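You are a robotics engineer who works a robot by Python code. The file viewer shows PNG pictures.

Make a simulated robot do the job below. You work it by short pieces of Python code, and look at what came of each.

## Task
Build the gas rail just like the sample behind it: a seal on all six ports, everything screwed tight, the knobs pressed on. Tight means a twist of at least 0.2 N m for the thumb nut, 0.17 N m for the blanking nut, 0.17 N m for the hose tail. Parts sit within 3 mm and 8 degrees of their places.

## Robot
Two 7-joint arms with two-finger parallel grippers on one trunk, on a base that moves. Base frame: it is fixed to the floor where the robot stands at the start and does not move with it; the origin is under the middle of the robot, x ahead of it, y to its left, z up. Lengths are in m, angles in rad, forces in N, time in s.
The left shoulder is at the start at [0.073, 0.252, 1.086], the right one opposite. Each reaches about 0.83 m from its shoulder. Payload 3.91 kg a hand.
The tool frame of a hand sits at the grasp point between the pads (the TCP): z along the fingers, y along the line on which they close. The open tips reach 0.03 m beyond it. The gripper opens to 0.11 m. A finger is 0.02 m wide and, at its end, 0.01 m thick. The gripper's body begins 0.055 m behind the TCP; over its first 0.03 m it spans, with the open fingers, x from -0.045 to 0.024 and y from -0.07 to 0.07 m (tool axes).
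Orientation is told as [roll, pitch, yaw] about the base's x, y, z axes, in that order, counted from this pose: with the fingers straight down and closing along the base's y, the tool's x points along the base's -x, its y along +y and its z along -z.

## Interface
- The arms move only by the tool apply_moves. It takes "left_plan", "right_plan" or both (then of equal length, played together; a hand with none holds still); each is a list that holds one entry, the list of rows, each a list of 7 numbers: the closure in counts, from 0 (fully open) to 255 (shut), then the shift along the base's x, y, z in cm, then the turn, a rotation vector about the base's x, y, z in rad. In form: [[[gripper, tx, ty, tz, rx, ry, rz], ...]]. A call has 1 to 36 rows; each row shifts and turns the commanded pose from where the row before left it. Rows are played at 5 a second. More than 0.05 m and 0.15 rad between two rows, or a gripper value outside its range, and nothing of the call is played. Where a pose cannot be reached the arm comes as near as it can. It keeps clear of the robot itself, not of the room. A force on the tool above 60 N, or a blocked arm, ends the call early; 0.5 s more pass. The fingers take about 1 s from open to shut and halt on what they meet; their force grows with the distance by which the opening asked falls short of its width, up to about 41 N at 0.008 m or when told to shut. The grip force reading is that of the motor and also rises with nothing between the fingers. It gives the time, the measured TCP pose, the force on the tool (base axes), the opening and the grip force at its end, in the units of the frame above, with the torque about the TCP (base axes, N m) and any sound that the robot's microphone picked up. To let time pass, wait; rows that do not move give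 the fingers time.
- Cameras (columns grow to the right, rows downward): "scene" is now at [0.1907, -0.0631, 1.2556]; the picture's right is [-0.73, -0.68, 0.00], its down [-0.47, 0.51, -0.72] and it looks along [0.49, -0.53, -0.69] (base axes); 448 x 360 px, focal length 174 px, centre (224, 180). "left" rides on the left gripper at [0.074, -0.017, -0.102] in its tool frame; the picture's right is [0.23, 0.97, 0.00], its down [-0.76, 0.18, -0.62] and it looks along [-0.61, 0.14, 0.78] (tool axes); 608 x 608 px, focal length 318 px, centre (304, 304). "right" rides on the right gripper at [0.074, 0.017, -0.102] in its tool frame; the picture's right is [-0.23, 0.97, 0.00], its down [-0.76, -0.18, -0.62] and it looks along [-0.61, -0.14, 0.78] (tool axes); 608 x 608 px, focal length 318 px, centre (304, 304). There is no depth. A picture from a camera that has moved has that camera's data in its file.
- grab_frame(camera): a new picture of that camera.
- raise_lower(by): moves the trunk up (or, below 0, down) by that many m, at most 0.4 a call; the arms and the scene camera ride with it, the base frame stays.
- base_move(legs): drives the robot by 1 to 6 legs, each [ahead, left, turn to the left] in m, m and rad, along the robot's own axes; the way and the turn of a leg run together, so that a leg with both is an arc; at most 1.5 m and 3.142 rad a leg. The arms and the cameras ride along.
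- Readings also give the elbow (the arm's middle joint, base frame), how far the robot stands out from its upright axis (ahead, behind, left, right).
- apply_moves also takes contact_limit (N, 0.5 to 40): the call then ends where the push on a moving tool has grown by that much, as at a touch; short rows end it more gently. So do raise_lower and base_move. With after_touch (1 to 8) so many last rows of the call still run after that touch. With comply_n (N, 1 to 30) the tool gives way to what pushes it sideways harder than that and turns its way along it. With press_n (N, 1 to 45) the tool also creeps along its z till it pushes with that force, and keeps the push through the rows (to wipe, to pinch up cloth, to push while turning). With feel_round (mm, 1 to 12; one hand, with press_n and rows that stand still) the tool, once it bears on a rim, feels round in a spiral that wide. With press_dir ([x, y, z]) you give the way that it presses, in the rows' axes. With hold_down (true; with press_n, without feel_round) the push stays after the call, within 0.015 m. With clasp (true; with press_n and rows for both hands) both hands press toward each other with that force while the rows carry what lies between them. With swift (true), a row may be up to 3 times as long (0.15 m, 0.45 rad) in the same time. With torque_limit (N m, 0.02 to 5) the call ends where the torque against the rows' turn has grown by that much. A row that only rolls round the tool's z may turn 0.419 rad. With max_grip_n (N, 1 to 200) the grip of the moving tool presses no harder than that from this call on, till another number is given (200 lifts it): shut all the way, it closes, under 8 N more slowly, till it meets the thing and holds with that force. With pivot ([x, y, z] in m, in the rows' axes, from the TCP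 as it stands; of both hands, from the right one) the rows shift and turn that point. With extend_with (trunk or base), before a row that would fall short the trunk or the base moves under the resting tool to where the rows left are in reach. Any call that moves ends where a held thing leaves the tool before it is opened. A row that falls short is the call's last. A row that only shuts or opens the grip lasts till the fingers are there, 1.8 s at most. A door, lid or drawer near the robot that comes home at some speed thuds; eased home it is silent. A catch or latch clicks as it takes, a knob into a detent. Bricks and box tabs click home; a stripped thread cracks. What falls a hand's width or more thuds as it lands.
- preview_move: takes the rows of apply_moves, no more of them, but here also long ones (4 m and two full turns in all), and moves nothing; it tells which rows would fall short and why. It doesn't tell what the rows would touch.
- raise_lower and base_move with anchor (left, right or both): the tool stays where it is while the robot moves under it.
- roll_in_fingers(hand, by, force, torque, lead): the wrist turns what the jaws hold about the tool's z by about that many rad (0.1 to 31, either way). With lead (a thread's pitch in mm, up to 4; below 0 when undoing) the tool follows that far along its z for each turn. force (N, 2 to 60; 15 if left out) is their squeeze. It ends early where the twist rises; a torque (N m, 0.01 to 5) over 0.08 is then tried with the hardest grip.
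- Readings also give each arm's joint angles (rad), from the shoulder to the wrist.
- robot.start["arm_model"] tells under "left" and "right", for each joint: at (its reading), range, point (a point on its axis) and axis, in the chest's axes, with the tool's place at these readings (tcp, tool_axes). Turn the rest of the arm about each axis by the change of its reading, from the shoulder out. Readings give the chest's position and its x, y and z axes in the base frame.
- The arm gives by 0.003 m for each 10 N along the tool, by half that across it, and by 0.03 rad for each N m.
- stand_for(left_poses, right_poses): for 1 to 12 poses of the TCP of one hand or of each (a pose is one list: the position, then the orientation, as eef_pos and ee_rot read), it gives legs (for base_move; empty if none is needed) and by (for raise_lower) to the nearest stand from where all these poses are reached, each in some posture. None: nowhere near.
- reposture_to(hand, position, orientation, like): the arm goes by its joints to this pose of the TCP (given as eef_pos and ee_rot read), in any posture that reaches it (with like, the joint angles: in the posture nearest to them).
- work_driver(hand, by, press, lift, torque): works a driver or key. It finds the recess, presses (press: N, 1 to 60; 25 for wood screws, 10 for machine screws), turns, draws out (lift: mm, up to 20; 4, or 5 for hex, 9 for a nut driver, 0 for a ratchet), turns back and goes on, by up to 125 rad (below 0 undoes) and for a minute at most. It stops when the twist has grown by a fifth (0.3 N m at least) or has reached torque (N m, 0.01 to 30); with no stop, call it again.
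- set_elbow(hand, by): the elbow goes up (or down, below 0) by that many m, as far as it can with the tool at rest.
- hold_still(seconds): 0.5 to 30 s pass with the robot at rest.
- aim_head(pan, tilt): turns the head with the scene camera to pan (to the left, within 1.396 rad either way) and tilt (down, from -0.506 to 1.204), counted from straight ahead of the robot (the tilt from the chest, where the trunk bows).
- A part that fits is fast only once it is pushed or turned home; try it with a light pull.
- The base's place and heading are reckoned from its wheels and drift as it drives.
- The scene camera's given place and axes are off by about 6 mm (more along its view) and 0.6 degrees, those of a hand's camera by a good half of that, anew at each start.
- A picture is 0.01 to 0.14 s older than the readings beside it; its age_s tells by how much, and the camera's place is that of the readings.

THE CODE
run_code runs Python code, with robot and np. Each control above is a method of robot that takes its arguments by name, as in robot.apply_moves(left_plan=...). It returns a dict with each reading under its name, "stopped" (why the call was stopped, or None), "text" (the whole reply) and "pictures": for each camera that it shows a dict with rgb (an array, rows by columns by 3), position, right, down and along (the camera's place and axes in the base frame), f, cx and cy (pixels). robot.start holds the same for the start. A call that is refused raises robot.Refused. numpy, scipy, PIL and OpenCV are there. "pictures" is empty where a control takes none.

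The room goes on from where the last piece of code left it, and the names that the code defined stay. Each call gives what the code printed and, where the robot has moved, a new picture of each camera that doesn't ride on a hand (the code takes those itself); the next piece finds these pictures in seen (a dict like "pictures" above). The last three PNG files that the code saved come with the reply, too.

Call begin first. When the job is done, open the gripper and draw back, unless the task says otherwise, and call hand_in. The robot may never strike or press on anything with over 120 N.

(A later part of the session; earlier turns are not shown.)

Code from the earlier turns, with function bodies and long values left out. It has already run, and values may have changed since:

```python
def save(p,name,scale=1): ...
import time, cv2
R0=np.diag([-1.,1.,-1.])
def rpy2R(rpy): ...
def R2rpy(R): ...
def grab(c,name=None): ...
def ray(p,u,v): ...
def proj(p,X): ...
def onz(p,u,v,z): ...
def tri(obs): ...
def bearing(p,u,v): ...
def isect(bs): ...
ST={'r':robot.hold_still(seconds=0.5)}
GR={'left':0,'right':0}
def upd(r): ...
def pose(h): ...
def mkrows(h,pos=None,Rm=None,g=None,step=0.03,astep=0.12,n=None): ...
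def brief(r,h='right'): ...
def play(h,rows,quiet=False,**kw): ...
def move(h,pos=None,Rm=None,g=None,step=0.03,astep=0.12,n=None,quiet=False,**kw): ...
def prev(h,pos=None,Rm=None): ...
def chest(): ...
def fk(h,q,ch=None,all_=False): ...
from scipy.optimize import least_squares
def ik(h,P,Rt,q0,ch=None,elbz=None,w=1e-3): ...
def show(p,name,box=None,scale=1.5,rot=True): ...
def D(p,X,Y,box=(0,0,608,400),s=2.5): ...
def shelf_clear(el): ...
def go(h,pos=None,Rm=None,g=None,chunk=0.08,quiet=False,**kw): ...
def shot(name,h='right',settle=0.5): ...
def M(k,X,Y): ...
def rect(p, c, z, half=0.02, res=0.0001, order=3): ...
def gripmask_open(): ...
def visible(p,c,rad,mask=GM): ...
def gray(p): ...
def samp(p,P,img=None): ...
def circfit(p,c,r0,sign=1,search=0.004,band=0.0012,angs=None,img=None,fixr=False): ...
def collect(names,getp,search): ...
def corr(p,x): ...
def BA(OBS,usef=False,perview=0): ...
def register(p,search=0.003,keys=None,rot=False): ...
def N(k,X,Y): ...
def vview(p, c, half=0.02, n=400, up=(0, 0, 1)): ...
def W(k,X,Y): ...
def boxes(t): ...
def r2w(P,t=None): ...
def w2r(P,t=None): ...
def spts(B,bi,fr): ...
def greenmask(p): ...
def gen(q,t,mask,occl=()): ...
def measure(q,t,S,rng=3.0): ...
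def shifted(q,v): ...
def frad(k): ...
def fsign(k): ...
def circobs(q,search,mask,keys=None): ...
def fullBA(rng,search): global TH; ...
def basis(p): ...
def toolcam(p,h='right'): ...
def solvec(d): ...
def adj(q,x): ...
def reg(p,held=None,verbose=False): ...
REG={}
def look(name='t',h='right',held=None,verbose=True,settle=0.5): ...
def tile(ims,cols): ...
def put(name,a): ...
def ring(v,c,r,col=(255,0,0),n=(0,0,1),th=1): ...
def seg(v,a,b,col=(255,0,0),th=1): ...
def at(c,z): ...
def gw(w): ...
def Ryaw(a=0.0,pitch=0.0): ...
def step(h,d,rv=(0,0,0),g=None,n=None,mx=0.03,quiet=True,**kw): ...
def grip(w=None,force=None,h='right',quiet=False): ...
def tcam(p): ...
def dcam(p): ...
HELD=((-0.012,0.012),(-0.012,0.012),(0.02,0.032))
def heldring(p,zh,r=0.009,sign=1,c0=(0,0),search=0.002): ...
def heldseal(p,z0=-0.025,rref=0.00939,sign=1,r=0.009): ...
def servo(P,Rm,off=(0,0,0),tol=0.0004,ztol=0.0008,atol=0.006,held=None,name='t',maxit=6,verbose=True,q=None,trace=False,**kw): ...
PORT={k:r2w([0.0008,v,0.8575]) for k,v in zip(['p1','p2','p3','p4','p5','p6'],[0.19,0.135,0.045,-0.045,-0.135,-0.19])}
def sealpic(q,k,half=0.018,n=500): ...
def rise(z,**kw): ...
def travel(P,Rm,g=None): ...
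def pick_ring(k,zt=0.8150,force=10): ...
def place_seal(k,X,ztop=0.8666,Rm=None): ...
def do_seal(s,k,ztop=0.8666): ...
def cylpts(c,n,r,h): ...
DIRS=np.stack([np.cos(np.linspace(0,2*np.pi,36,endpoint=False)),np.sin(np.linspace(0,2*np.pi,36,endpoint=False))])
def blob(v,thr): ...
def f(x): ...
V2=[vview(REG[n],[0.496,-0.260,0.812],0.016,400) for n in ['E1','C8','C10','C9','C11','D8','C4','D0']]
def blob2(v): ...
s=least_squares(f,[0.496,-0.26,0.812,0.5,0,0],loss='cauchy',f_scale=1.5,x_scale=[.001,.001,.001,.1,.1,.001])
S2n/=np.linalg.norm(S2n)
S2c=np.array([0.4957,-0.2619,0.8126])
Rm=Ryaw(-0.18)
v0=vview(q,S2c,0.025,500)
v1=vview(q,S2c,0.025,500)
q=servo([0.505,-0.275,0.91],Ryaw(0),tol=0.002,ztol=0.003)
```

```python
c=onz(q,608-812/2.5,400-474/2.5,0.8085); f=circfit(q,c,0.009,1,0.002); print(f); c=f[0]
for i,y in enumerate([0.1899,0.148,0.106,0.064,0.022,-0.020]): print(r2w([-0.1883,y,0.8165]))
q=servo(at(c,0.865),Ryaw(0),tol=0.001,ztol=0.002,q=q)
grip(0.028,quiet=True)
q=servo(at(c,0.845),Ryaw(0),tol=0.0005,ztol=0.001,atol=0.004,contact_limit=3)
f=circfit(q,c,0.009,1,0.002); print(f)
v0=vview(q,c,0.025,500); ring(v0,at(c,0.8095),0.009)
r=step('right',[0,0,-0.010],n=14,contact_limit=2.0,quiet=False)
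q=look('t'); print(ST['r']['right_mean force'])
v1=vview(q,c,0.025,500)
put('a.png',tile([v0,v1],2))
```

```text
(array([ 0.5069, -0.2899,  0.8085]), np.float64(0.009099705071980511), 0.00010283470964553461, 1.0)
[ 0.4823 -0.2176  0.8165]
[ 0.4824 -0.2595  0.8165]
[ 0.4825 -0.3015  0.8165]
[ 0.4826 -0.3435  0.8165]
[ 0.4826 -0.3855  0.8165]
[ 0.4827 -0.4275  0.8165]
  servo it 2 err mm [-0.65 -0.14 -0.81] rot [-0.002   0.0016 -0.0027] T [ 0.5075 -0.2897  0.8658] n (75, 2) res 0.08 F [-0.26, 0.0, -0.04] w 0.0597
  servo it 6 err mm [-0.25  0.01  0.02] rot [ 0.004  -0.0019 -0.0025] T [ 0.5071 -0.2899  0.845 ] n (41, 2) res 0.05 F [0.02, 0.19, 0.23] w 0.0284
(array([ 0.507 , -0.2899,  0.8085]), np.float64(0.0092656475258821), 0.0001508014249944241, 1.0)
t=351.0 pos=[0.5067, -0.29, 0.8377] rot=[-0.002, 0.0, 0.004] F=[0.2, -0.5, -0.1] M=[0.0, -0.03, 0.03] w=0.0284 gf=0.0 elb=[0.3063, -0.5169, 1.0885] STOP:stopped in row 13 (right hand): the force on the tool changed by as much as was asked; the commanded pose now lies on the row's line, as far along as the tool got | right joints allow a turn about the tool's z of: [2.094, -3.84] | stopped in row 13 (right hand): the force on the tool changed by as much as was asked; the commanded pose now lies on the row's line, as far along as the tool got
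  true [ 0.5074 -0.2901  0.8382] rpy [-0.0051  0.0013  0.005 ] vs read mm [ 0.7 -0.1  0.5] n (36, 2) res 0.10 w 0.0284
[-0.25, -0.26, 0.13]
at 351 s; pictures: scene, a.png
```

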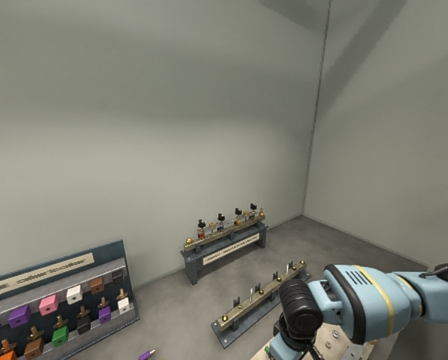

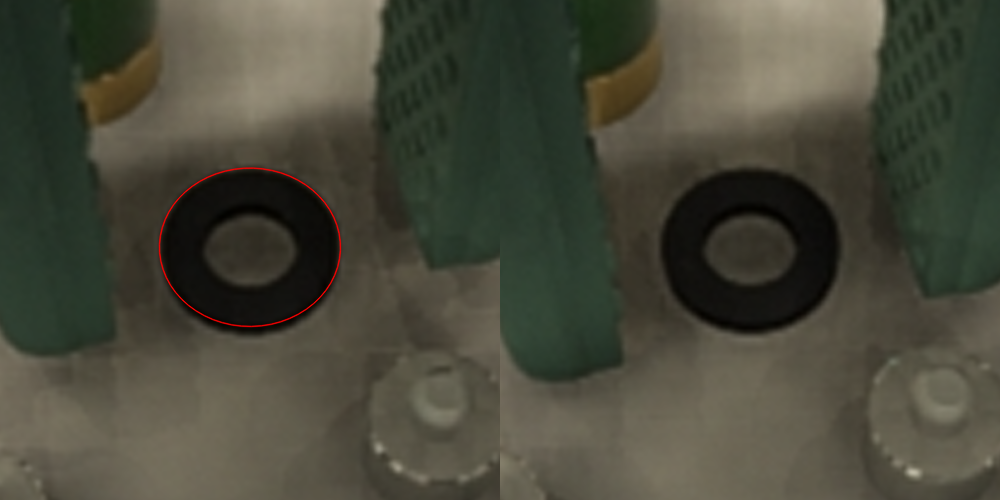

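```python
for i in range(4):
    r=play('right',[[GR['right'],0,0,-0.03,0,0,0]]+[[GR['right'],0,0,0,0,0,0]]*4,quiet=True); print(r['right_mean force'])
    if r['right_mean force'][2]>0.7: break
grip(None,10)
q=look('g',held=HELD); v0=vview(dcam(q),[0,0,-0.028],0.02,500)
step('right',[0,0,0.016],mx=0.004,quiet=False)
q=look('h',held=HELD); X=heldseal(q,z0=-0.028)
v=vview(dcam(q),X,0.02,500); ring(v,X+[0,0,0.001],0.009); put('a.png',tile([v0,v],2))
```

```text
[0.15, 0.12, -0.03]
[-0.48, -0.64, 2.59]
t=355.2 pos=[0.5064, -0.2903, 0.8376] rot=[0.001, -0.003, 0.005] F=[0.03, -0.03, 2.77] M=[-0.02, 0.04, 0.01] w=0.0167 gf=11.2 elb=[0.3047, -0.5174, 1.0892] | right joints allow a turn about the tool's z of: [2.094, -3.84]
  true [ 0.5071 -0.2905  0.838 ] rpy [ 0.0009 -0.0015  0.0057] vs read mm [ 0.7 -0.2  0.4] n (36, 2) res 0.07 w 0.0167
t=357.0 pos=[0.5072, -0.2911, 0.8538] rot=[0.001, -0.003, 0.005] F=[0.4, -0.5, -0.5] M=[-0.03, 0.0, 0.01] w=0.0167 gf=10.6 elb=[0.3043, -0.5178, 1.0943] | right joints allow a turn about the tool's z of: [2.094, -3.84]
  true [ 0.507  -0.2905  0.8528] rpy [ 0.0006 -0.0017  0.0046] vs read mm [-0.5  0.9 -0.9] n (52, 2) res 0.08 w 0.0167
  held: app [ -0.4    0.08 -28.  ] r 9.30 z by size -29.3 by y -28.6 -> [  0.18  -0.05 -29.02] fit 0.20 1.00
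at 357 s; pictures: scene, a.png
```

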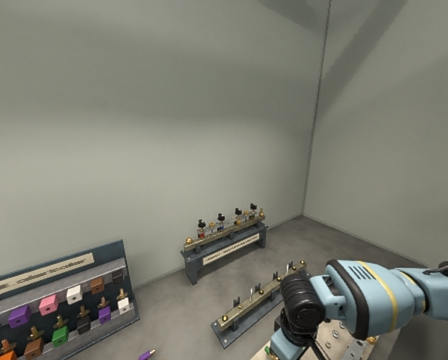

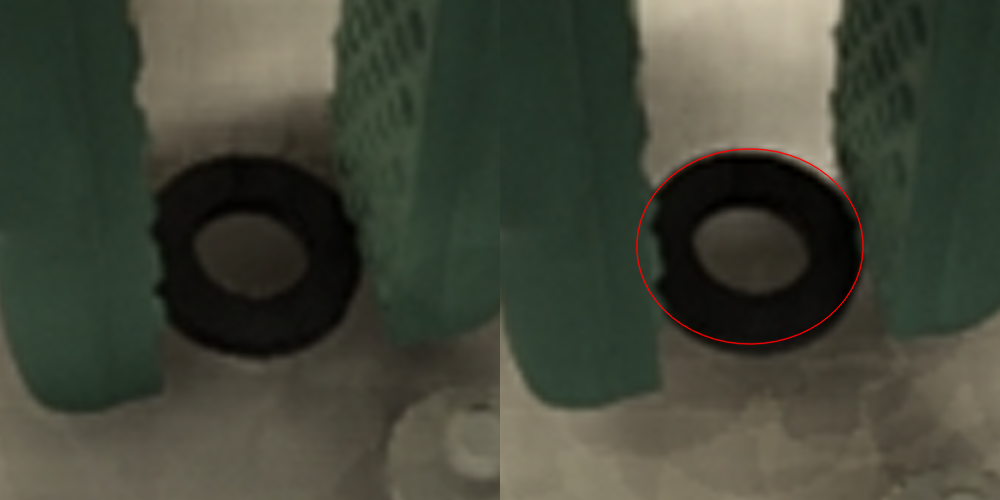

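```python
PED=r2w([-0.1883,0.106,0.8165])
q=servo(at(PED,0.827),Ryaw(0),off=R0@X,held=HELD,q=q,tol=0.0006,contact_limit=2)
q=servo(at(PED,0.8188),Ryaw(0),off=R0@X,held=HELD,q=q,tol=0.0006,contact_limit=2)
v0=vview(q,PED,0.02,500); ring(v0,at(PED,0.8165),0.0065)
put('a.png',v0['rgb'])
```

```text
servo it 1 err mm [ 0.54 -0.44  0.23] rot [-0.0012  0.0019 -0.0037] T [ 0.4817 -0.301   0.8558] n (65, 5) res 0.06 F [0.3, -0.15, -0.45] w 0.0167
  servo it 1 err mm [-0.44  0.02 -0.17] rot [-0.0019  0.0017 -0.0043] T [ 0.4827 -0.3015  0.848 ] n (59, 4) res 0.08 F [-0.33, 0.27, 0.47] w 0.0167
at 361 s; pictures: scene, a.png
```

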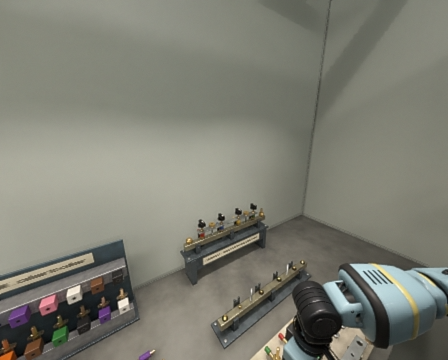

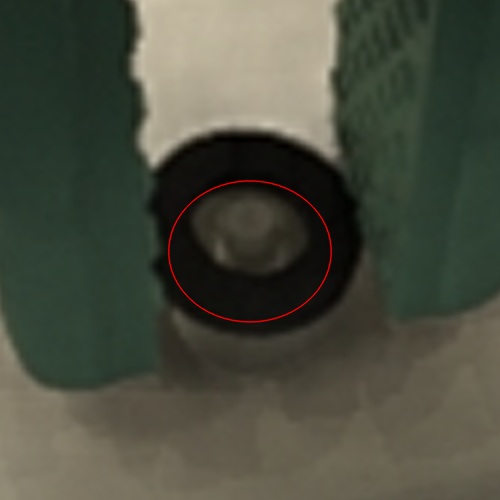

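```python
r=step('right',[0,0,-0.003],n=5,contact_limit=1.5,quiet=False)
q=look('t',held=HELD); v0=vview(q,PED,0.02,500)
grip(0.028,quiet=True)
q=look('t'); v1=vview(q,PED,0.02,500)
f=circfit(q,at(PED,0.8175),0.009,1,0.003); print(f); ring(v1,f[0]+[0,0,0.001],0.009)
put('a.png',tile([v0,v1],2))
```

```text
t=362.4 pos=[0.4826, -0.3027, 0.8465] rot=[0.001, -0.003, 0.005] F=[-0.1, 0.5, 1.0] M=[0.0, -0.02, 0.02] w=0.0167 gf=10.6 elb=[0.2831, -0.5267, 1.1126] STOP:stopped in row 5 (right hand): the force on the tool changed by as much as was asked; the commanded pose now lies on the row's line, as far along as the tool got | right joints allow a turn about the tool's z of: [2.094, -3.84] | stopped in row 5 (right hand): the force on the tool changed by as much as was asked; the commanded pose now lies on the row's line, as far along as the tool got
  true [ 0.4829 -0.3022  0.8456] rpy [-0.0001 -0.0012  0.0061] vs read mm [ 0.2  0.5 -0.9] n (57, 4) res 0.09 w 0.0167
  true [ 0.4829 -0.3022  0.8456] rpy [-0.0002 -0.0012  0.006 ] vs read mm [ 0.2  0.5 -0.9] n (57, 4) res 0.10 w 0.0278
(array([ 0.4822, -0.3019,  0.8175]), np.float64(0.009254156803493938), 0.00019690675450985493, 1.0)
at 364 s; pictures: scene, a.png
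```

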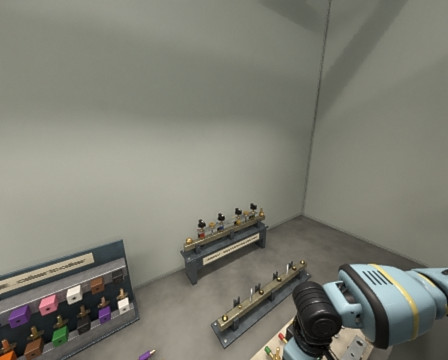

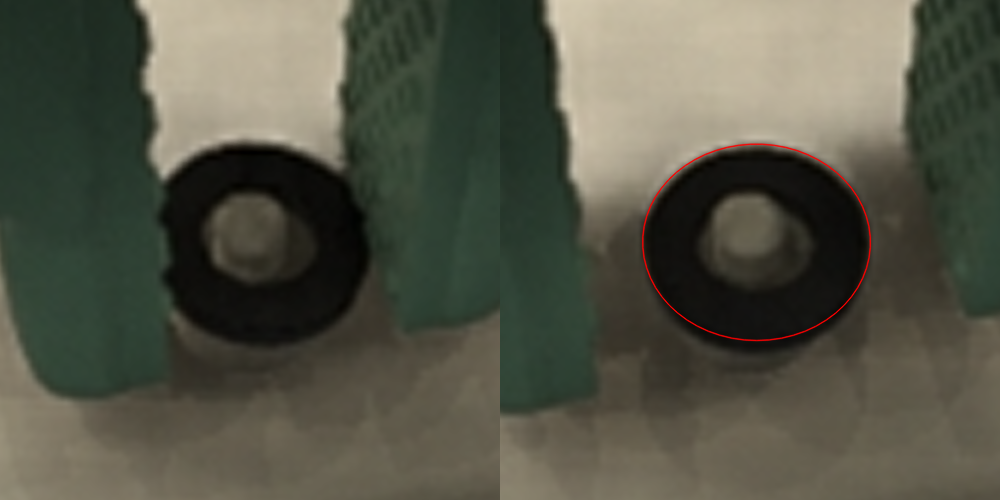

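```python
c=f[0]
q=servo(at(c,0.845),Ryaw(0),tol=0.0005,ztol=0.0006,q=q,contact_limit=4)
grip(None,10); step('right',[0,0,0.016],mx=0.006)
q=look('h',held=HELD); X=heldseal(q)
v=vview(dcam(q),X,0.018,500); ring(v,X+[0,0,0.001],0.009); put('a.png',v['rgb'])
assert 0.015<q['w']<0.018 and abs(X[0])<0.003 and -0.0295<X[2]<-0.023
put('a.png',tile([v]+place_seal('p2',X),4))
```

```text
servo it 1 err mm [-0.47 -0.44 -0.56] rot [-0.0003  0.0017 -0.004 ] T [ 0.4827 -0.3015  0.8456] n (57, 4) res 0.07 F [-0.08, 0.23, -0.18] w 0.0278
t=367.2 pos=[0.4825, -0.3021, 0.8452] rot=[0.001, -0.003, 0.005] F=[0.19, 0.19, -0.01] M=[-0.02, 0.02, 0.0] w=0.0167 gf=11.1 elb=[0.2859, -0.5266, 1.1114] | right joints allow a turn about the tool's z of: [2.094, -3.84]
  true [ 0.4827 -0.3016  0.8606] rpy [-0.0001 -0.0018  0.0057] vs read mm [-0.5  1.5 -0.5] n (65, 5) res 0.10 w 0.0167
  held: app [ -1.64   0.35 -25.  ] r 9.08 z by size -29.4 by y -27.6 -> [  0.49  -0.15 -28.71] fit 0.25 1.00
  servo it 1 err mm [-0.53 -0.49  0.13] rot [-0.0031 -0.0033 -0.0035] T [ 0.6717 -0.2716  0.9136] n (390, 2) res 0.13 F [-0.1, 0.06, 0.03] w 0.0167
  servo it 6 err mm [-0.76 -0.41 -0.08] rot [ 0.0054  0.0004 -0.0036] T [ 0.6718 -0.2714  0.8984] n (369, 2) res 0.18 F [-0.05, 0.06, -0.14] w 0.0167
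  true [ 0.6717 -0.2718  0.8936] rpy [-0.0045 -0.0015  0.0055] vs read mm [0.6 1.4 0.8] n (358, 2) res 0.15 w 0.0167
  stop stopped in row 6 (right hand): the force on the tool changed by as much as was asked; the commanded pose now lies on the row's line, as far along as the tool got [0.31, -0.63, -0.35]
Traceback (most recent call last):
  File "code56", line 8, in <module>
    put('a.png',tile([v]+place_seal('p2',X),4))
                         ~~~~~~~~~~^^^^^^^^
  File "code44", line 12, in place_seal
    if q['T'][2]>0.8905: put('a.png',tile([v1,v2],2)); raise RuntimeError('stopped high')
                                                       ^^^^^^^^^^^^^^^^^^^^^^^^^^^^^^^^^^
RuntimeError: stopped high
at 383 s; pictures: scene, a.png
```

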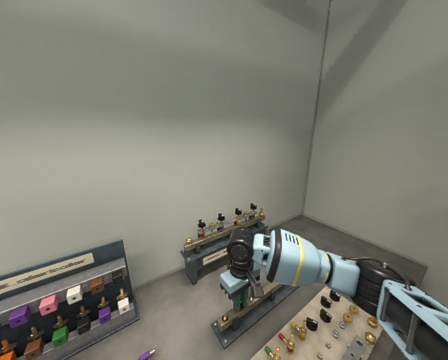

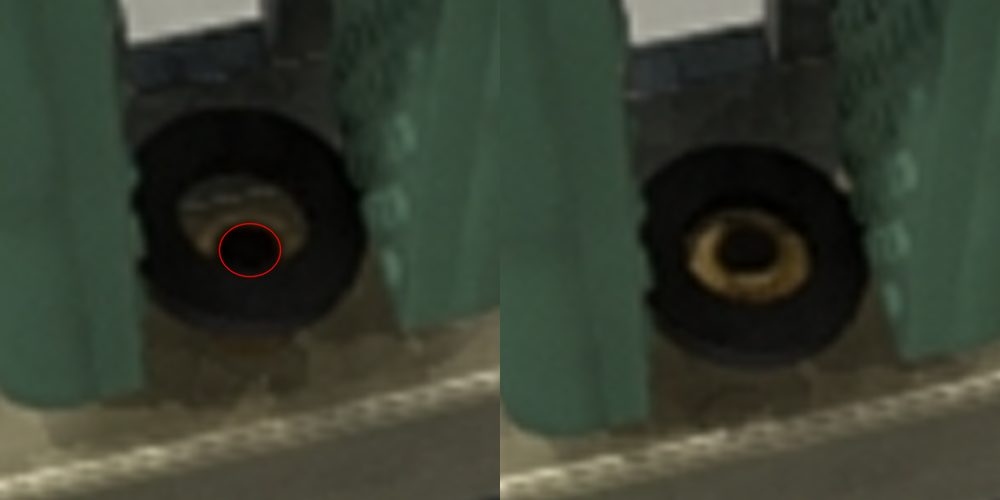

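```python
P=PORT['p2']
q=servo([0.6711,-0.2719,0.8938],Ryaw(0),held=HELD,tol=0.0003,atol=0.01,maxit=3,trace=True,contact_limit=3)
r=step('right',[0,0,0.8885-q['T'][2]],n=6,contact_limit=4,quiet=False)
q=look('t',held=HELD); print(ST['r']['right_mean force'])
put('a.png',vview(q,at(P,0.8666),0.018,500)['rgb'])
```

```text
[-0.54 -0.11  0.16] [ 0.0044  0.003  -0.0038]
     [-0.05  0.8   0.14] [ 0.0038  0.0012 -0.0039]
     [ 0.09  0.01 -0.02] [ 0.0065  0.0031 -0.0035]
  servo it 2 err mm [ 0.09  0.01 -0.02] rot [ 0.0065  0.0031 -0.0035] T [ 0.671  -0.2719  0.8938] n (354, 2) res 0.15 F [0.68, -2.22, 0.47] w 0.0167
t=386.9 pos=[0.6705, -0.273, 0.8946] rot=[-0.005, -0.001, 0.005] F=[-0.6, -0.9, 0.2] M=[0.0, -0.01, -0.02] w=0.0166 gf=10.8 elb=[0.4211, -0.4504, 1.0473] STOP:stopped in row 5 (right hand): the force on the tool changed by as much as was asked; the commanded pose now lies on the row's line, as far along as the tool got | right joints allow a turn about the tool's z of: [2.443, -3.665] | stopped in row 5 (right hand): the force on the tool changed by as much as was asked; the commanded pose now lies on the row's line, as far along as the tool got
  true [ 0.6711 -0.2715  0.8939] rpy [-0.0061 -0.0022  0.0046] vs read mm [ 0.6  1.3 -0.7] n (351, 2) res 0.15 w 0.0166
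[0.71, -2.23, 0.52]
at 387 s; pictures: scene, a.png
```

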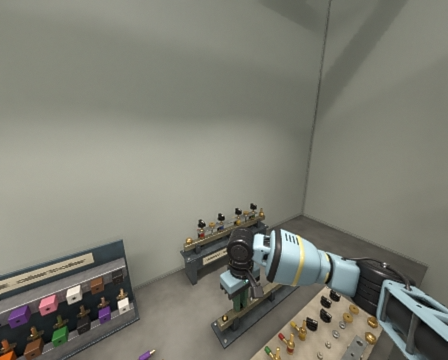

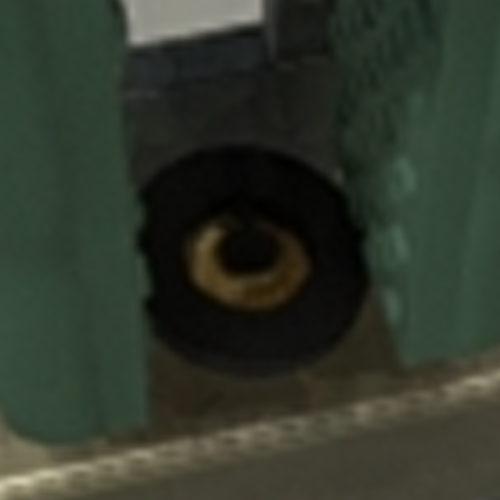

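```python
def still(n=4,h='right'): 
    r=play(h,[[GR[h],0,0,0,0,0,0]]*n,quiet=True); return np.array(r[h+'_mean force'])
step('right',[0,-0.0008,0]); print(still())
for i in range(8):
    step('right',[0,0,-0.0007]); F=still(); q=look('t',held=HELD,verbose=False); print(i,F,q['T'])
    if np.linalg.norm(F)>4 or q['T'][2]<0.8888: break
put('a.png',vview(q,at(P,0.8666),0.018,500)['rgb'])
```

```text
[ 0.07 -0.94  0.17]
0 [0.5  0.01 2.04] [ 0.6712 -0.2718  0.8936]
1 [1.12 0.29 1.92] [ 0.671  -0.2726  0.8931]
2 [ 2.51 -1.02  2.23] [ 0.6709 -0.2726  0.8929]
3 [ 2.26 -1.28  3.32] [ 0.6707 -0.2726  0.8922]
at 396 s; pictures: scene, a.png
```

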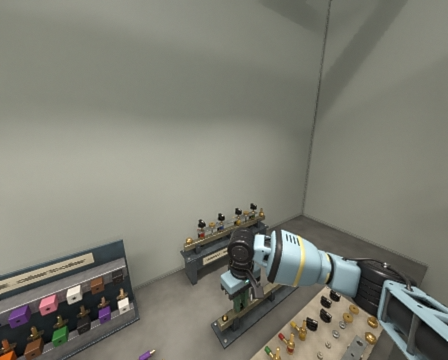

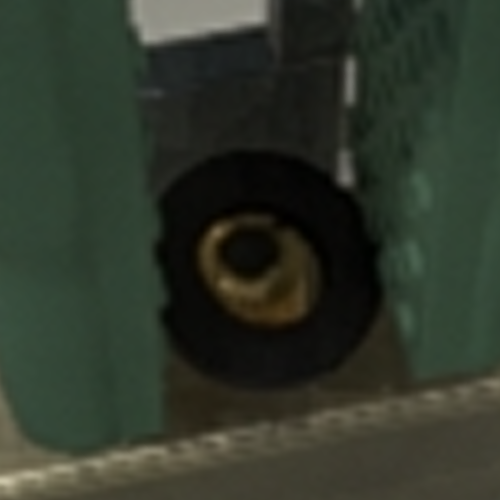

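```python
step('right',[0.0006,-0.0002,0.0003]); print(still())
q=look('t',held=HELD); v0=vview(q,at(P,0.8666),0.018,500)
grip(0.0215)
q=look('t',held=HELD); v1=vview(q,at(P,0.8666),0.018,500); ring(v1,at(P,0.8597),0.009)
put('a.png',tile([v0,v1],2))
```

```text
[1.09 0.09 1.88]
  true [ 0.6711 -0.2726  0.8918] rpy [-0.0041 -0.0024  0.0056] vs read mm [-1.2  1.1  0.7] n (329, 2) res 0.15 w 0.0164
t=398.5 pos=[0.6703, -0.2755, 0.891] rot=[-0.002, 0.002, 0.005] F=[0.32, -0.04, 0.52] M=[-0.01, 0.0, -0.01] w=0.0215 gf=0.1 elb=[0.4195, -0.4518, 1.0434] | right joints allow a turn about the tool's z of: [2.443, -3.665]
  true [ 0.6709 -0.2726  0.8913] rpy [-0.0018  0.0008  0.0057] vs read mm [0.6 3.  0.2] n (335, 2) res 0.13 w 0.0215
at 399 s; pictures: scene, a.png
```

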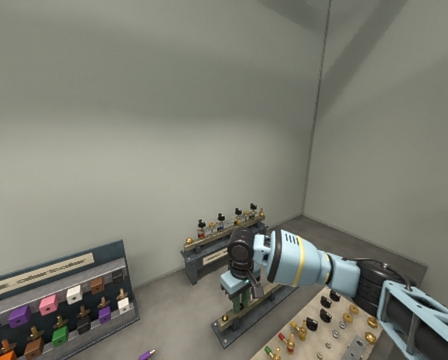

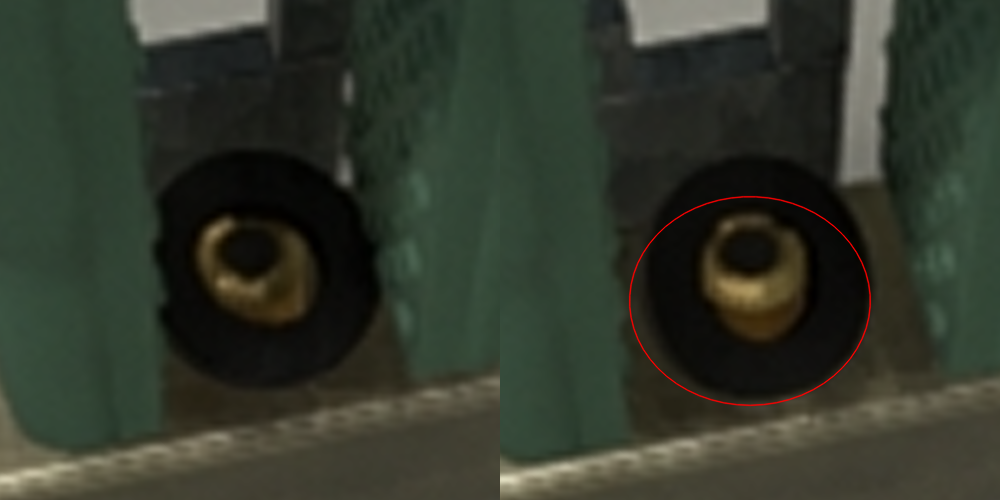

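```python
grip(0.03,quiet=True); step('right',[0,0,0.05],mx=0.01); grip(0.08,quiet=True)
ims=[]
for i,(d,a) in enumerate([([-0.03,0,0.945],0),([0,-0.03,0.945],1.3),([0,0.03,0.945],-1.3),([0.04,0.0,0.945],0)]):
    go('right',[P[0]+d[0],P[1]+d[1],d[2]],Ryaw(a),quiet=True,chunk=0.2); q=look('G%d'%i)
    ims.append(vview(q,at(P,0.862),0.018,480))
put('a.png',tile(ims,4))
```

```text
true [ 0.6406 -0.2717  0.9444] rpy [-0.0036  0.0023  0.0046] vs read mm [-1.   1.6  0.1] n (429, 4) res 0.12 w 0.08
  true [ 0.673  -0.3006  0.9451] rpy [-0.0049  0.0039  1.2975] vs read mm [-0.2  2.1 -0.4] n (350, 4) res 0.15 w 0.08
  true [ 0.6707 -0.2422  0.9473] rpy [ 0.0095 -0.0003 -1.2962] vs read mm [-1.5  0.8  0.8] n (316, 4) res 0.20 w 0.08
  true [ 0.7129 -0.2696  0.9437] rpy [-0.004  -0.0008  0.0006] vs read mm [-0.1  1.4  0.1] n (398, 3) res 0.18 w 0.08
at 420 s; pictures: scene, a.png
```

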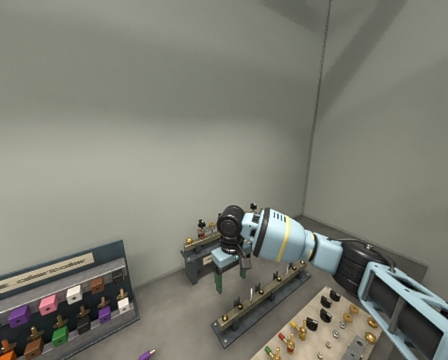

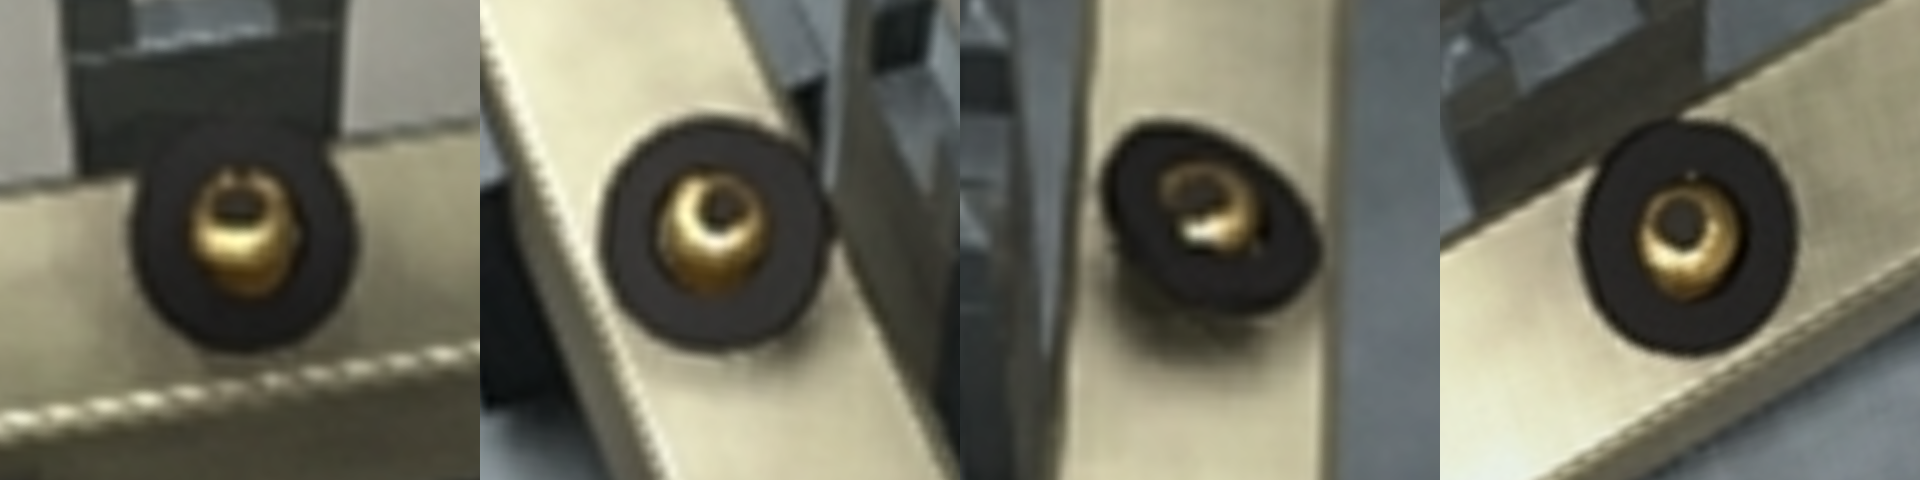

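```python
go('right',at(P,0.93),Ryaw(0),g=gw(0.0105),quiet=True)
q=servo(at(P,0.902),Ryaw(0),tol=0.0004,atol=0.008)
ims=[vview(q,at(P,0.862),0.018,480)]
for i in range(3):
    r=step('right',[0,0,max(-0.005,0.8897-q['T'][2])],n=7,contact_limit=5); F=still(); q=look('t'); print(r['stopped'],F)
    ims.append(vview(q,at(P,0.862),0.018,480))
    if r['stopped'] or q['T'][2]<0.8902: break
put('a.png',tile(ims,4))
```

```text
servo it 4 err mm [ 0.39 -0.25 -0.49] rot [-0.0039 -0.0043  0.0004] T [ 0.6711 -0.2719  0.9025] n (383, 2) res 0.14 F [0.05, 0.16, 0.11] w 0.0105
  true [ 0.6721 -0.2715  0.8981] rpy [0.0045 0.003  0.001 ] vs read mm [-0.5  1.   0.4] n (374, 2) res 0.15 w 0.0105
None [1.11 1.55 1.99]
  true [ 0.6727 -0.2724  0.8922] rpy [0.0032 0.0041 0.0009] vs read mm [-0.9  1.4 -0.7] n (355, 2) res 0.17 w 0.0108
None [-0.14 -0.02  0.1 ]
  true [ 0.6718 -0.2715  0.8905] rpy [0.0023 0.0035 0.0011] vs read mm [-0.7  0.9 -0.7] n (343, 2) res 0.16 w 0.0108
None [ 0.47 -0.01  2.41]
at 436 s; pictures: scene, a.png
```

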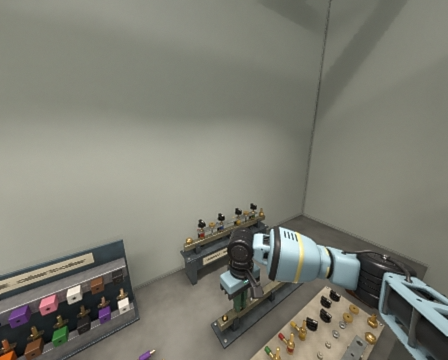

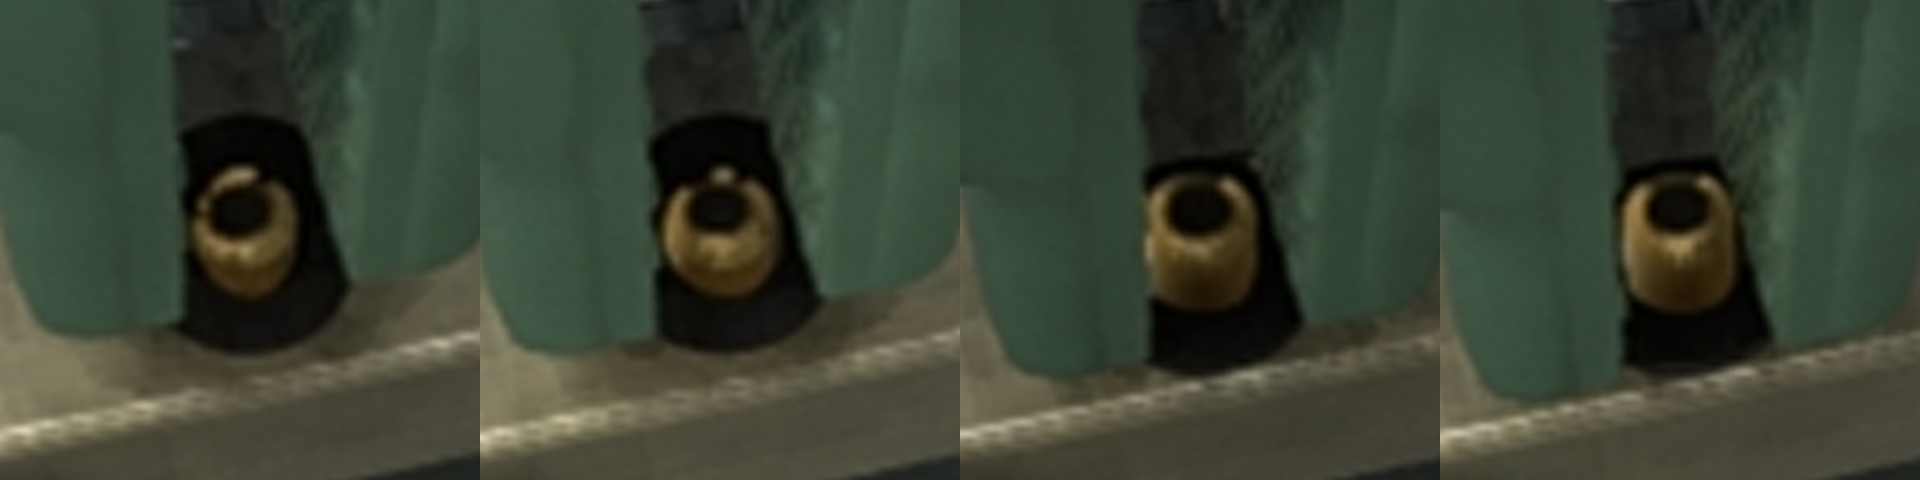

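```python
step('right',[0,0,0.02],mx=0.007); grip(0.11,quiet=True); rise(0.96)
ims=[]
for y,ks in [(-0.28,['p1','p2','p3']),(-0.53,['p4','p5','p6'])]:
    go('right',[0.66,y,0.96],Ryaw(0),quiet=True,chunk=0.2); q=look('t')
    ims+=[sealpic(q,k,0.016,320) for k in ks]
put('a.png',tile(ims,6))
go('right',[0.48,-0.55,0.95],Ryaw(0),quiet=True,chunk=0.1)
for i,(Pp,e) in enumerate([([0.45,-0.57,0.92],[0,0,0]),([0.44,-0.55,0.91],[0,0,-1.3]),([0.45,-0.58,0.91],[0,0,1.2])]):
    go('right',Pp,rpy2R(e),quiet=True,chunk=0.1); q=look('H%d'%i)
VV=[vview(REG[n],[0.43,-0.56,0.815],0.05,600) for n in ['H0','H1','H2','C1','C3','C2']]
put('b.png',tile(VV,3))
```

```text
true [ 0.6602 -0.2784  0.9608] rpy [0.0025 0.0045 0.0037] vs read mm [0.3 1.4 0.8] n (485, 4) res 0.12 w 0.1094
  true [ 0.6605 -0.5283  0.9599] rpy [-0.0016 -0.0021 -0.003 ] vs read mm [0.8 1.4 0.9] n (394, 5) res 0.15 w 0.1094
  true [ 0.4515 -0.5696  0.9187] rpy [0.0036 0.006  0.0061] vs read mm [ 0.8 -0.3 -0.3] n (96, 6) res 0.09 w 0.1094
  true [ 0.4404 -0.5491  0.9095] rpy [-0.0022  0.0013 -1.2956] vs read mm [ 1.4 -0.1 -0.1] n (103, 7) res 0.13 w 0.1094
  true [ 0.4516 -0.5785  0.909 ] rpy [0.0008 0.0047 1.2038] vs read mm [ 1.2  1.2 -0.4] n (144, 7) res 0.17 w 0.1094
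at 465 s; pictures: scene, a.png, b.png
```

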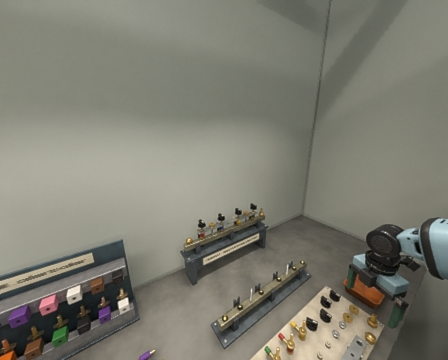

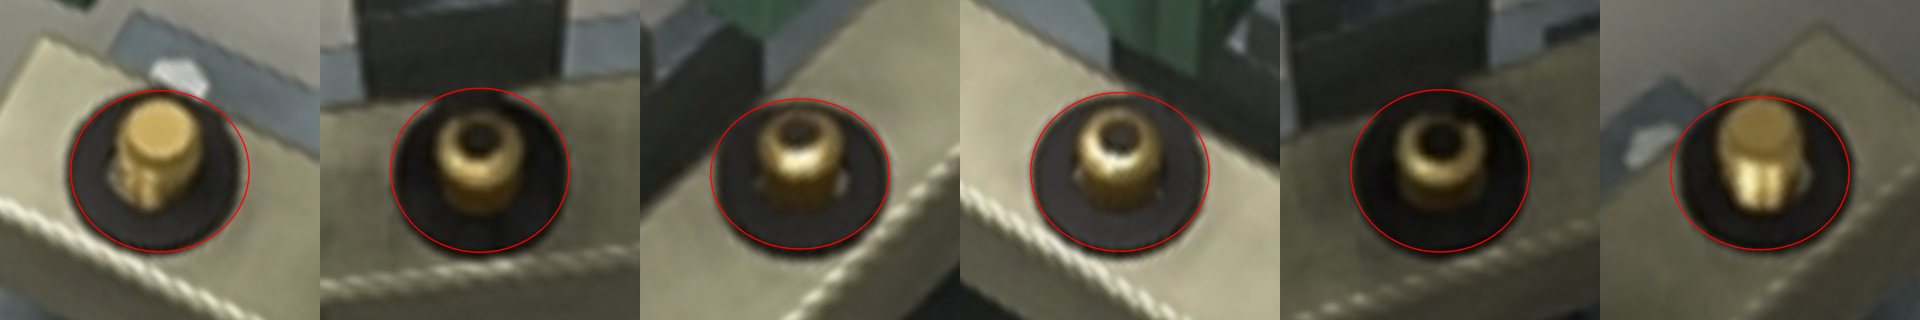

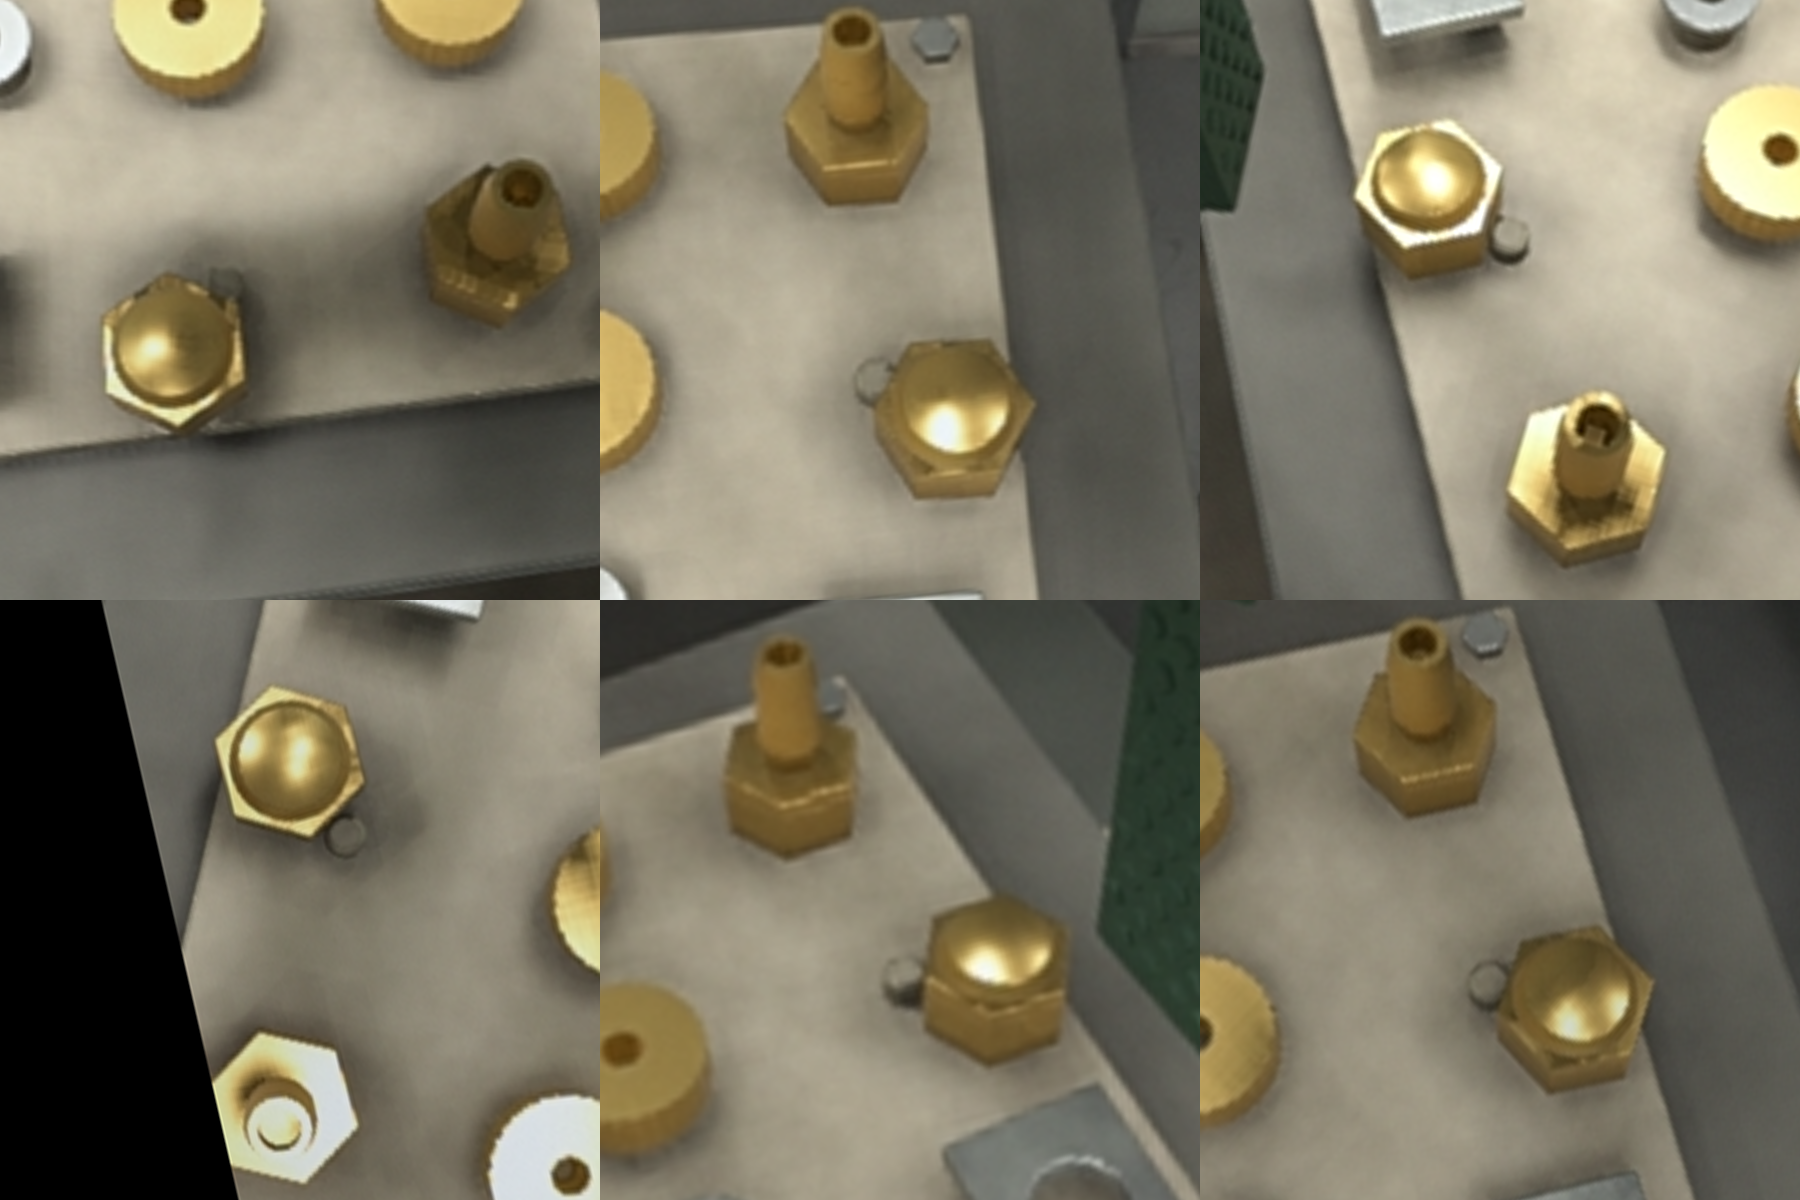

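```python
def hexpts(c,af,a,z): 
    t=a+np.pi/6+np.arange(6)*np.pi/3; R_=af/np.sqrt(3)
    return np.stack([c[0]+R_*np.cos(t),c[1]+R_*np.sin(t),np.full(6,z)],1)
def circpts(c,r,z):
    t=np.linspace(0,2*np.pi,48,endpoint=False); return np.stack([c[0]+r*np.cos(t),c[1]+r*np.sin(t),np.full(48,z)],1)
def poly(v,Pp,col=(255,0,0),closed=True):
    cv2.polylines(v['rgb'],[((proj(v,Pp)-.5)*16).astype(np.int32)],closed,col,1,cv2.LINE_AA,4)
def yblob(v):
    a=cv2.GaussianBlur(v['rgb'],(0,0),1.5).astype(float); m=(((a[...,0]-a[...,2])>0.36*a[...,0])|(a.min(2)>235)).astype(np.uint8)
    m=cv2.morphologyEx(m,cv2.MORPH_CLOSE,np.ones((9,9),np.uint8))
    n,lab,st,cen=cv2.connectedComponentsWithStats(m); sc=st[1:,4]/(1+np.linalg.norm(cen[1:]-v['cx'],axis=1)/40)**2; k=1+np.argmax(sc); yy,xx=np.nonzero(lab==k)
    return np.stack([xx+.5,yy+.5],1)
print(tri([W(0,521,185),W(1,852,30),W(2,1598,425),W(3,280,1130),W(4,782,655),W(5,1417,641)]))
ns=['H0','H1','H2','C1','C2','C4']
Vb=[vview(REG[n],[0.424,-0.532,0.815],0.02,320) for n in ns]; SB=[(yblob(v)@DIRS).max(0) for v in Vb]
def f(x): return np.concatenate([(proj(v,np.vstack([hexpts(x,x[2],x[3],0.8078),hexpts(x,x[2],x[3],x[4])]))@DIRS).max(0)-s for v,s in zip(Vb,SB)])
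sb=min((least_squares(f,[0.424,-0.532,0.022,a,0.822],loss='cauchy',f_scale=2,x_scale=[.001,.001,.001,.1,.001]) for a in (0,0.35,0.7)),key=lambda s:s.cost); print(sb.x,np.median(np.abs(sb.fun)))
x=sb.x
for v in Vb: poly(v,hexpts(x,x[2],x[3],x[4])); poly(v,hexpts(x,x[2],x[3],0.8078),(0,0,255))
ns=['H0','H1','H2','C3','C2','C0']
Vh=[vview(REG[n],[0.435,-0.592,0.822],0.024,320) for n in ns]; SH=[(yblob(v)@DIRS).max(0) for v in Vh]
def f(x): return np.concatenate([(proj(v,np.vstack([hexpts(x,x[2],x[3],0.8078),hexpts(x,x[2],x[3],x[4]),circpts(x,0.0045,x[5])]))@DIRS).max(0)-s for v,s in zip(Vh,SH)])
sh=min((least_squares(f,[0.435,-0.592,0.022,a,0.82,0.843],loss='cauchy',f_scale=2,x_scale=[.001,.001,.001,.1,.001,.001]) for a in (0,0.35,0.7)),key=lambda s:s.cost); print(sh.x,np.median(np.abs(sh.fun)))
x=sh.x
for v in Vh: poly(v,hexpts(x,x[2],x[3],x[4])); poly(v,hexpts(x,x[2],x[3],0.8078),(0,0,255)); poly(v,circpts(x,0.0045,x[5]))
put('a.png',tile(Vb+Vh,6))
```

```text
(array([ 0.4351, -0.5935,  0.8445]), [array([1.3, 2. ]), array([-1.2,  0.4]), array([ 0.8, -0.8]), array([0.5, 0.1]), array([ 1.2, -0.9]), array([-0.8,  0.6])])
[ 0.4233 -0.5387  0.0217  0.4827  0.8208] 1.6322340971344573
[ 0.435  -0.5935  0.0215  0.5205  0.821   0.8439] 0.7387550638165123
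at 465 s; pictures: a.png
```

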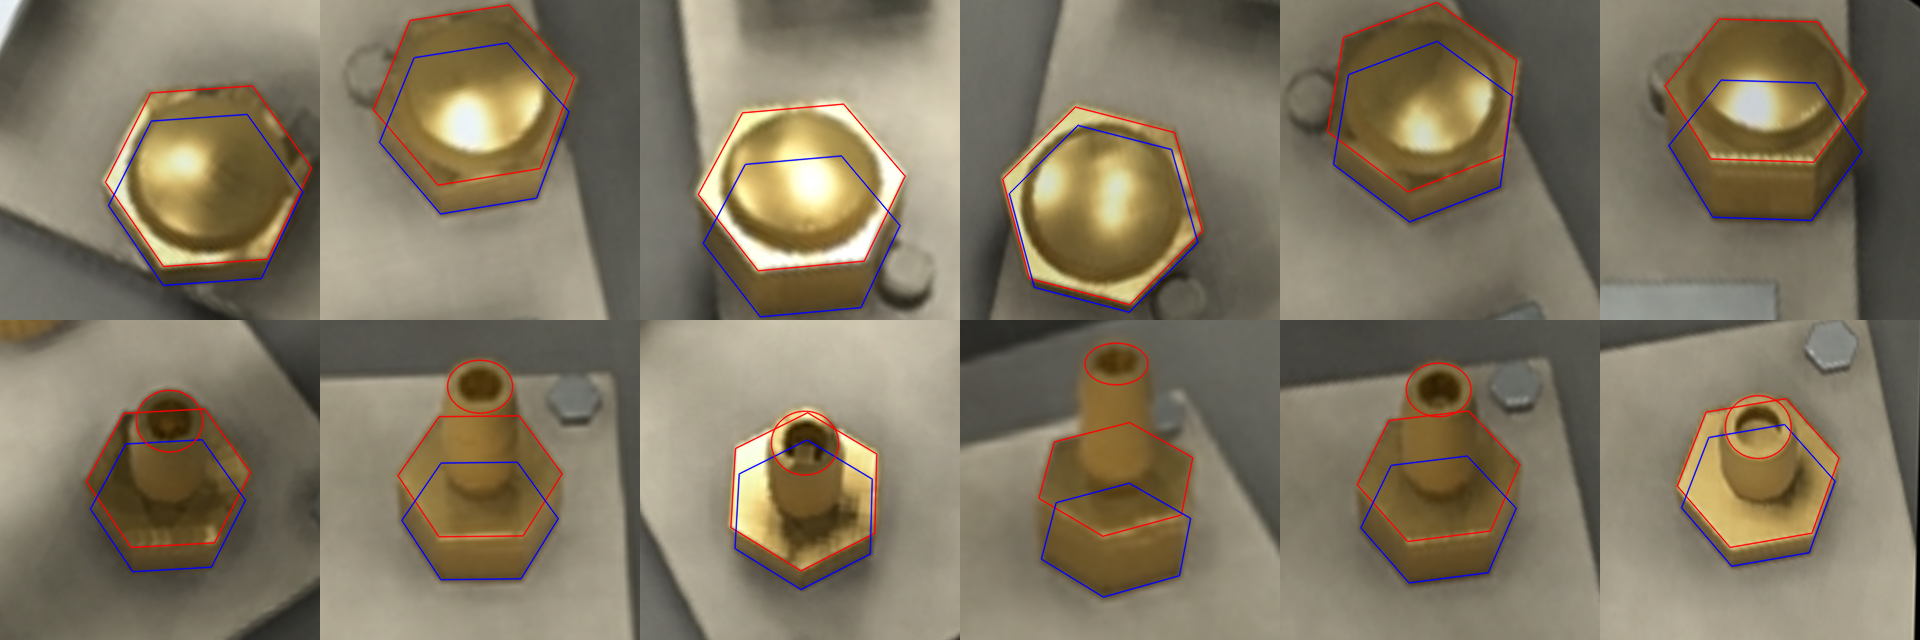

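```python
c=np.array([0.4233,-0.5387,0.8078]); a=0.4827; Rm=rpy2R([0,0,a-np.pi/2])
go('right',at(c,0.91),Rm,g=gw(0.030),quiet=True,chunk=0.1)
q=servo(at(c,0.865),Rm,tol=0.0008,ztol=0.002)
v0=vview(q,at(c,0.815),0.03,500); poly(v0,hexpts(c,0.022,a,0.821))
put('a.png',v0['rgb'])
```

```text
servo it 3 err mm [-0.4   0.42  0.59] rot [-0.0025  0.0035 -0.0016] T [ 0.4237 -0.5391  0.8644] n (29, 4) res 0.11 F [0.34, 0.03, -0.18] w 0.0309
at 477 s; pictures: scene, a.png
```

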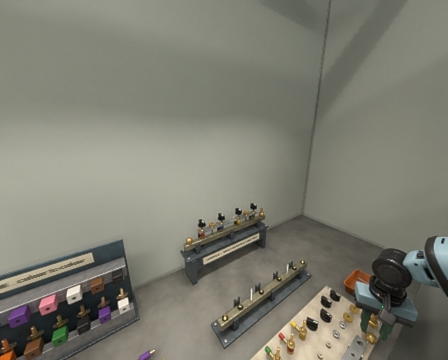

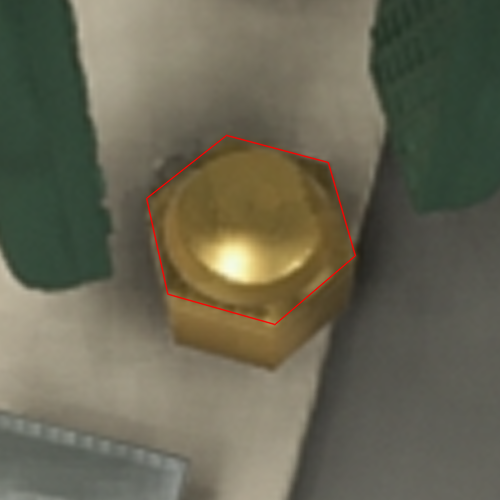

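```python
q=servo(at(c,0.8405),Rm,tol=0.0004,ztol=0.0006,atol=0.005,q=q,contact_limit=3)
v0=vview(q,at(c,0.815),0.025,500); poly(v0,hexpts(c,0.022,a,0.821))
grip(None,20)
HN=((-0.014,0.014),(-0.014,0.014),(0.012,0.035))
q=look('g',held=HN); Tg=q['T'].copy(); Rg=q['R'].copy()
step('right',[0,0,0.03],mx=0.008,quiet=False)
q=look('h',held=HN)
Xb=R0@(Rg.T@(c-Tg)); print('bottom centre in hand',Xb*1000)
d=dcam(q); v=vview(d,Xb+[0,0,0.007],0.025,500); poly(v,hexpts([Xb[0],0],0.022,np.pi/2,Xb[2]+0.0132)); poly(v,hexpts([Xb[0],0],0.022,np.pi/2,Xb[2]),(0,0,255))
v2=vview(d,Xb+[0,0,0.007],0.025,500)
put('a.png',tile([v0,v,v2],3))
```

```text
servo it 6 err mm [-0.35  0.4   0.25] rot [-0.0093  0.0009  0.006 ] T [ 0.4236 -0.5391  0.8403] n (17, 4) res 0.10 F [-0.06, -0.2, -0.14] w 0.0312
t=486.8 pos=[0.4225, -0.5387, 0.8415] rot=[0.002, 0.008, -1.095] F=[-0.01, -0.1, 0.04] M=[-0.03, -0.02, -0.05] w=0.0217 gf=19.4 elb=[0.1773, -0.5223, 1.2175] | right joints allow a turn about the tool's z of: [1.745, -4.014]
  true [ 0.4237 -0.539   0.8403] rpy [ 0.0048  0.0078 -1.094 ] vs read mm [ 1.2 -0.3 -1.2] n (15, 4) res 0.10 w 0.0217
t=488.5 pos=[0.4225, -0.5395, 0.8705] rot=[0.002, 0.008, -1.095] F=[-0.1, 0.4, -0.2] M=[0.02, -0.02, 0.02] w=0.0217 gf=19.4 elb=[0.1641, -0.5164, 1.2252] | right joints allow a turn about the tool's z of: [1.92, -4.014]
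  true [ 0.4231 -0.5397  0.87  ] rpy [ 0.0053  0.0053 -1.0941] vs read mm [ 0.7 -0.1 -0.5] n (28, 5) res 0.15 w 0.0217
bottom centre in hand [ -0.1986  -0.3447 -32.518 ]
at 489 s; pictures: scene, a.png
```

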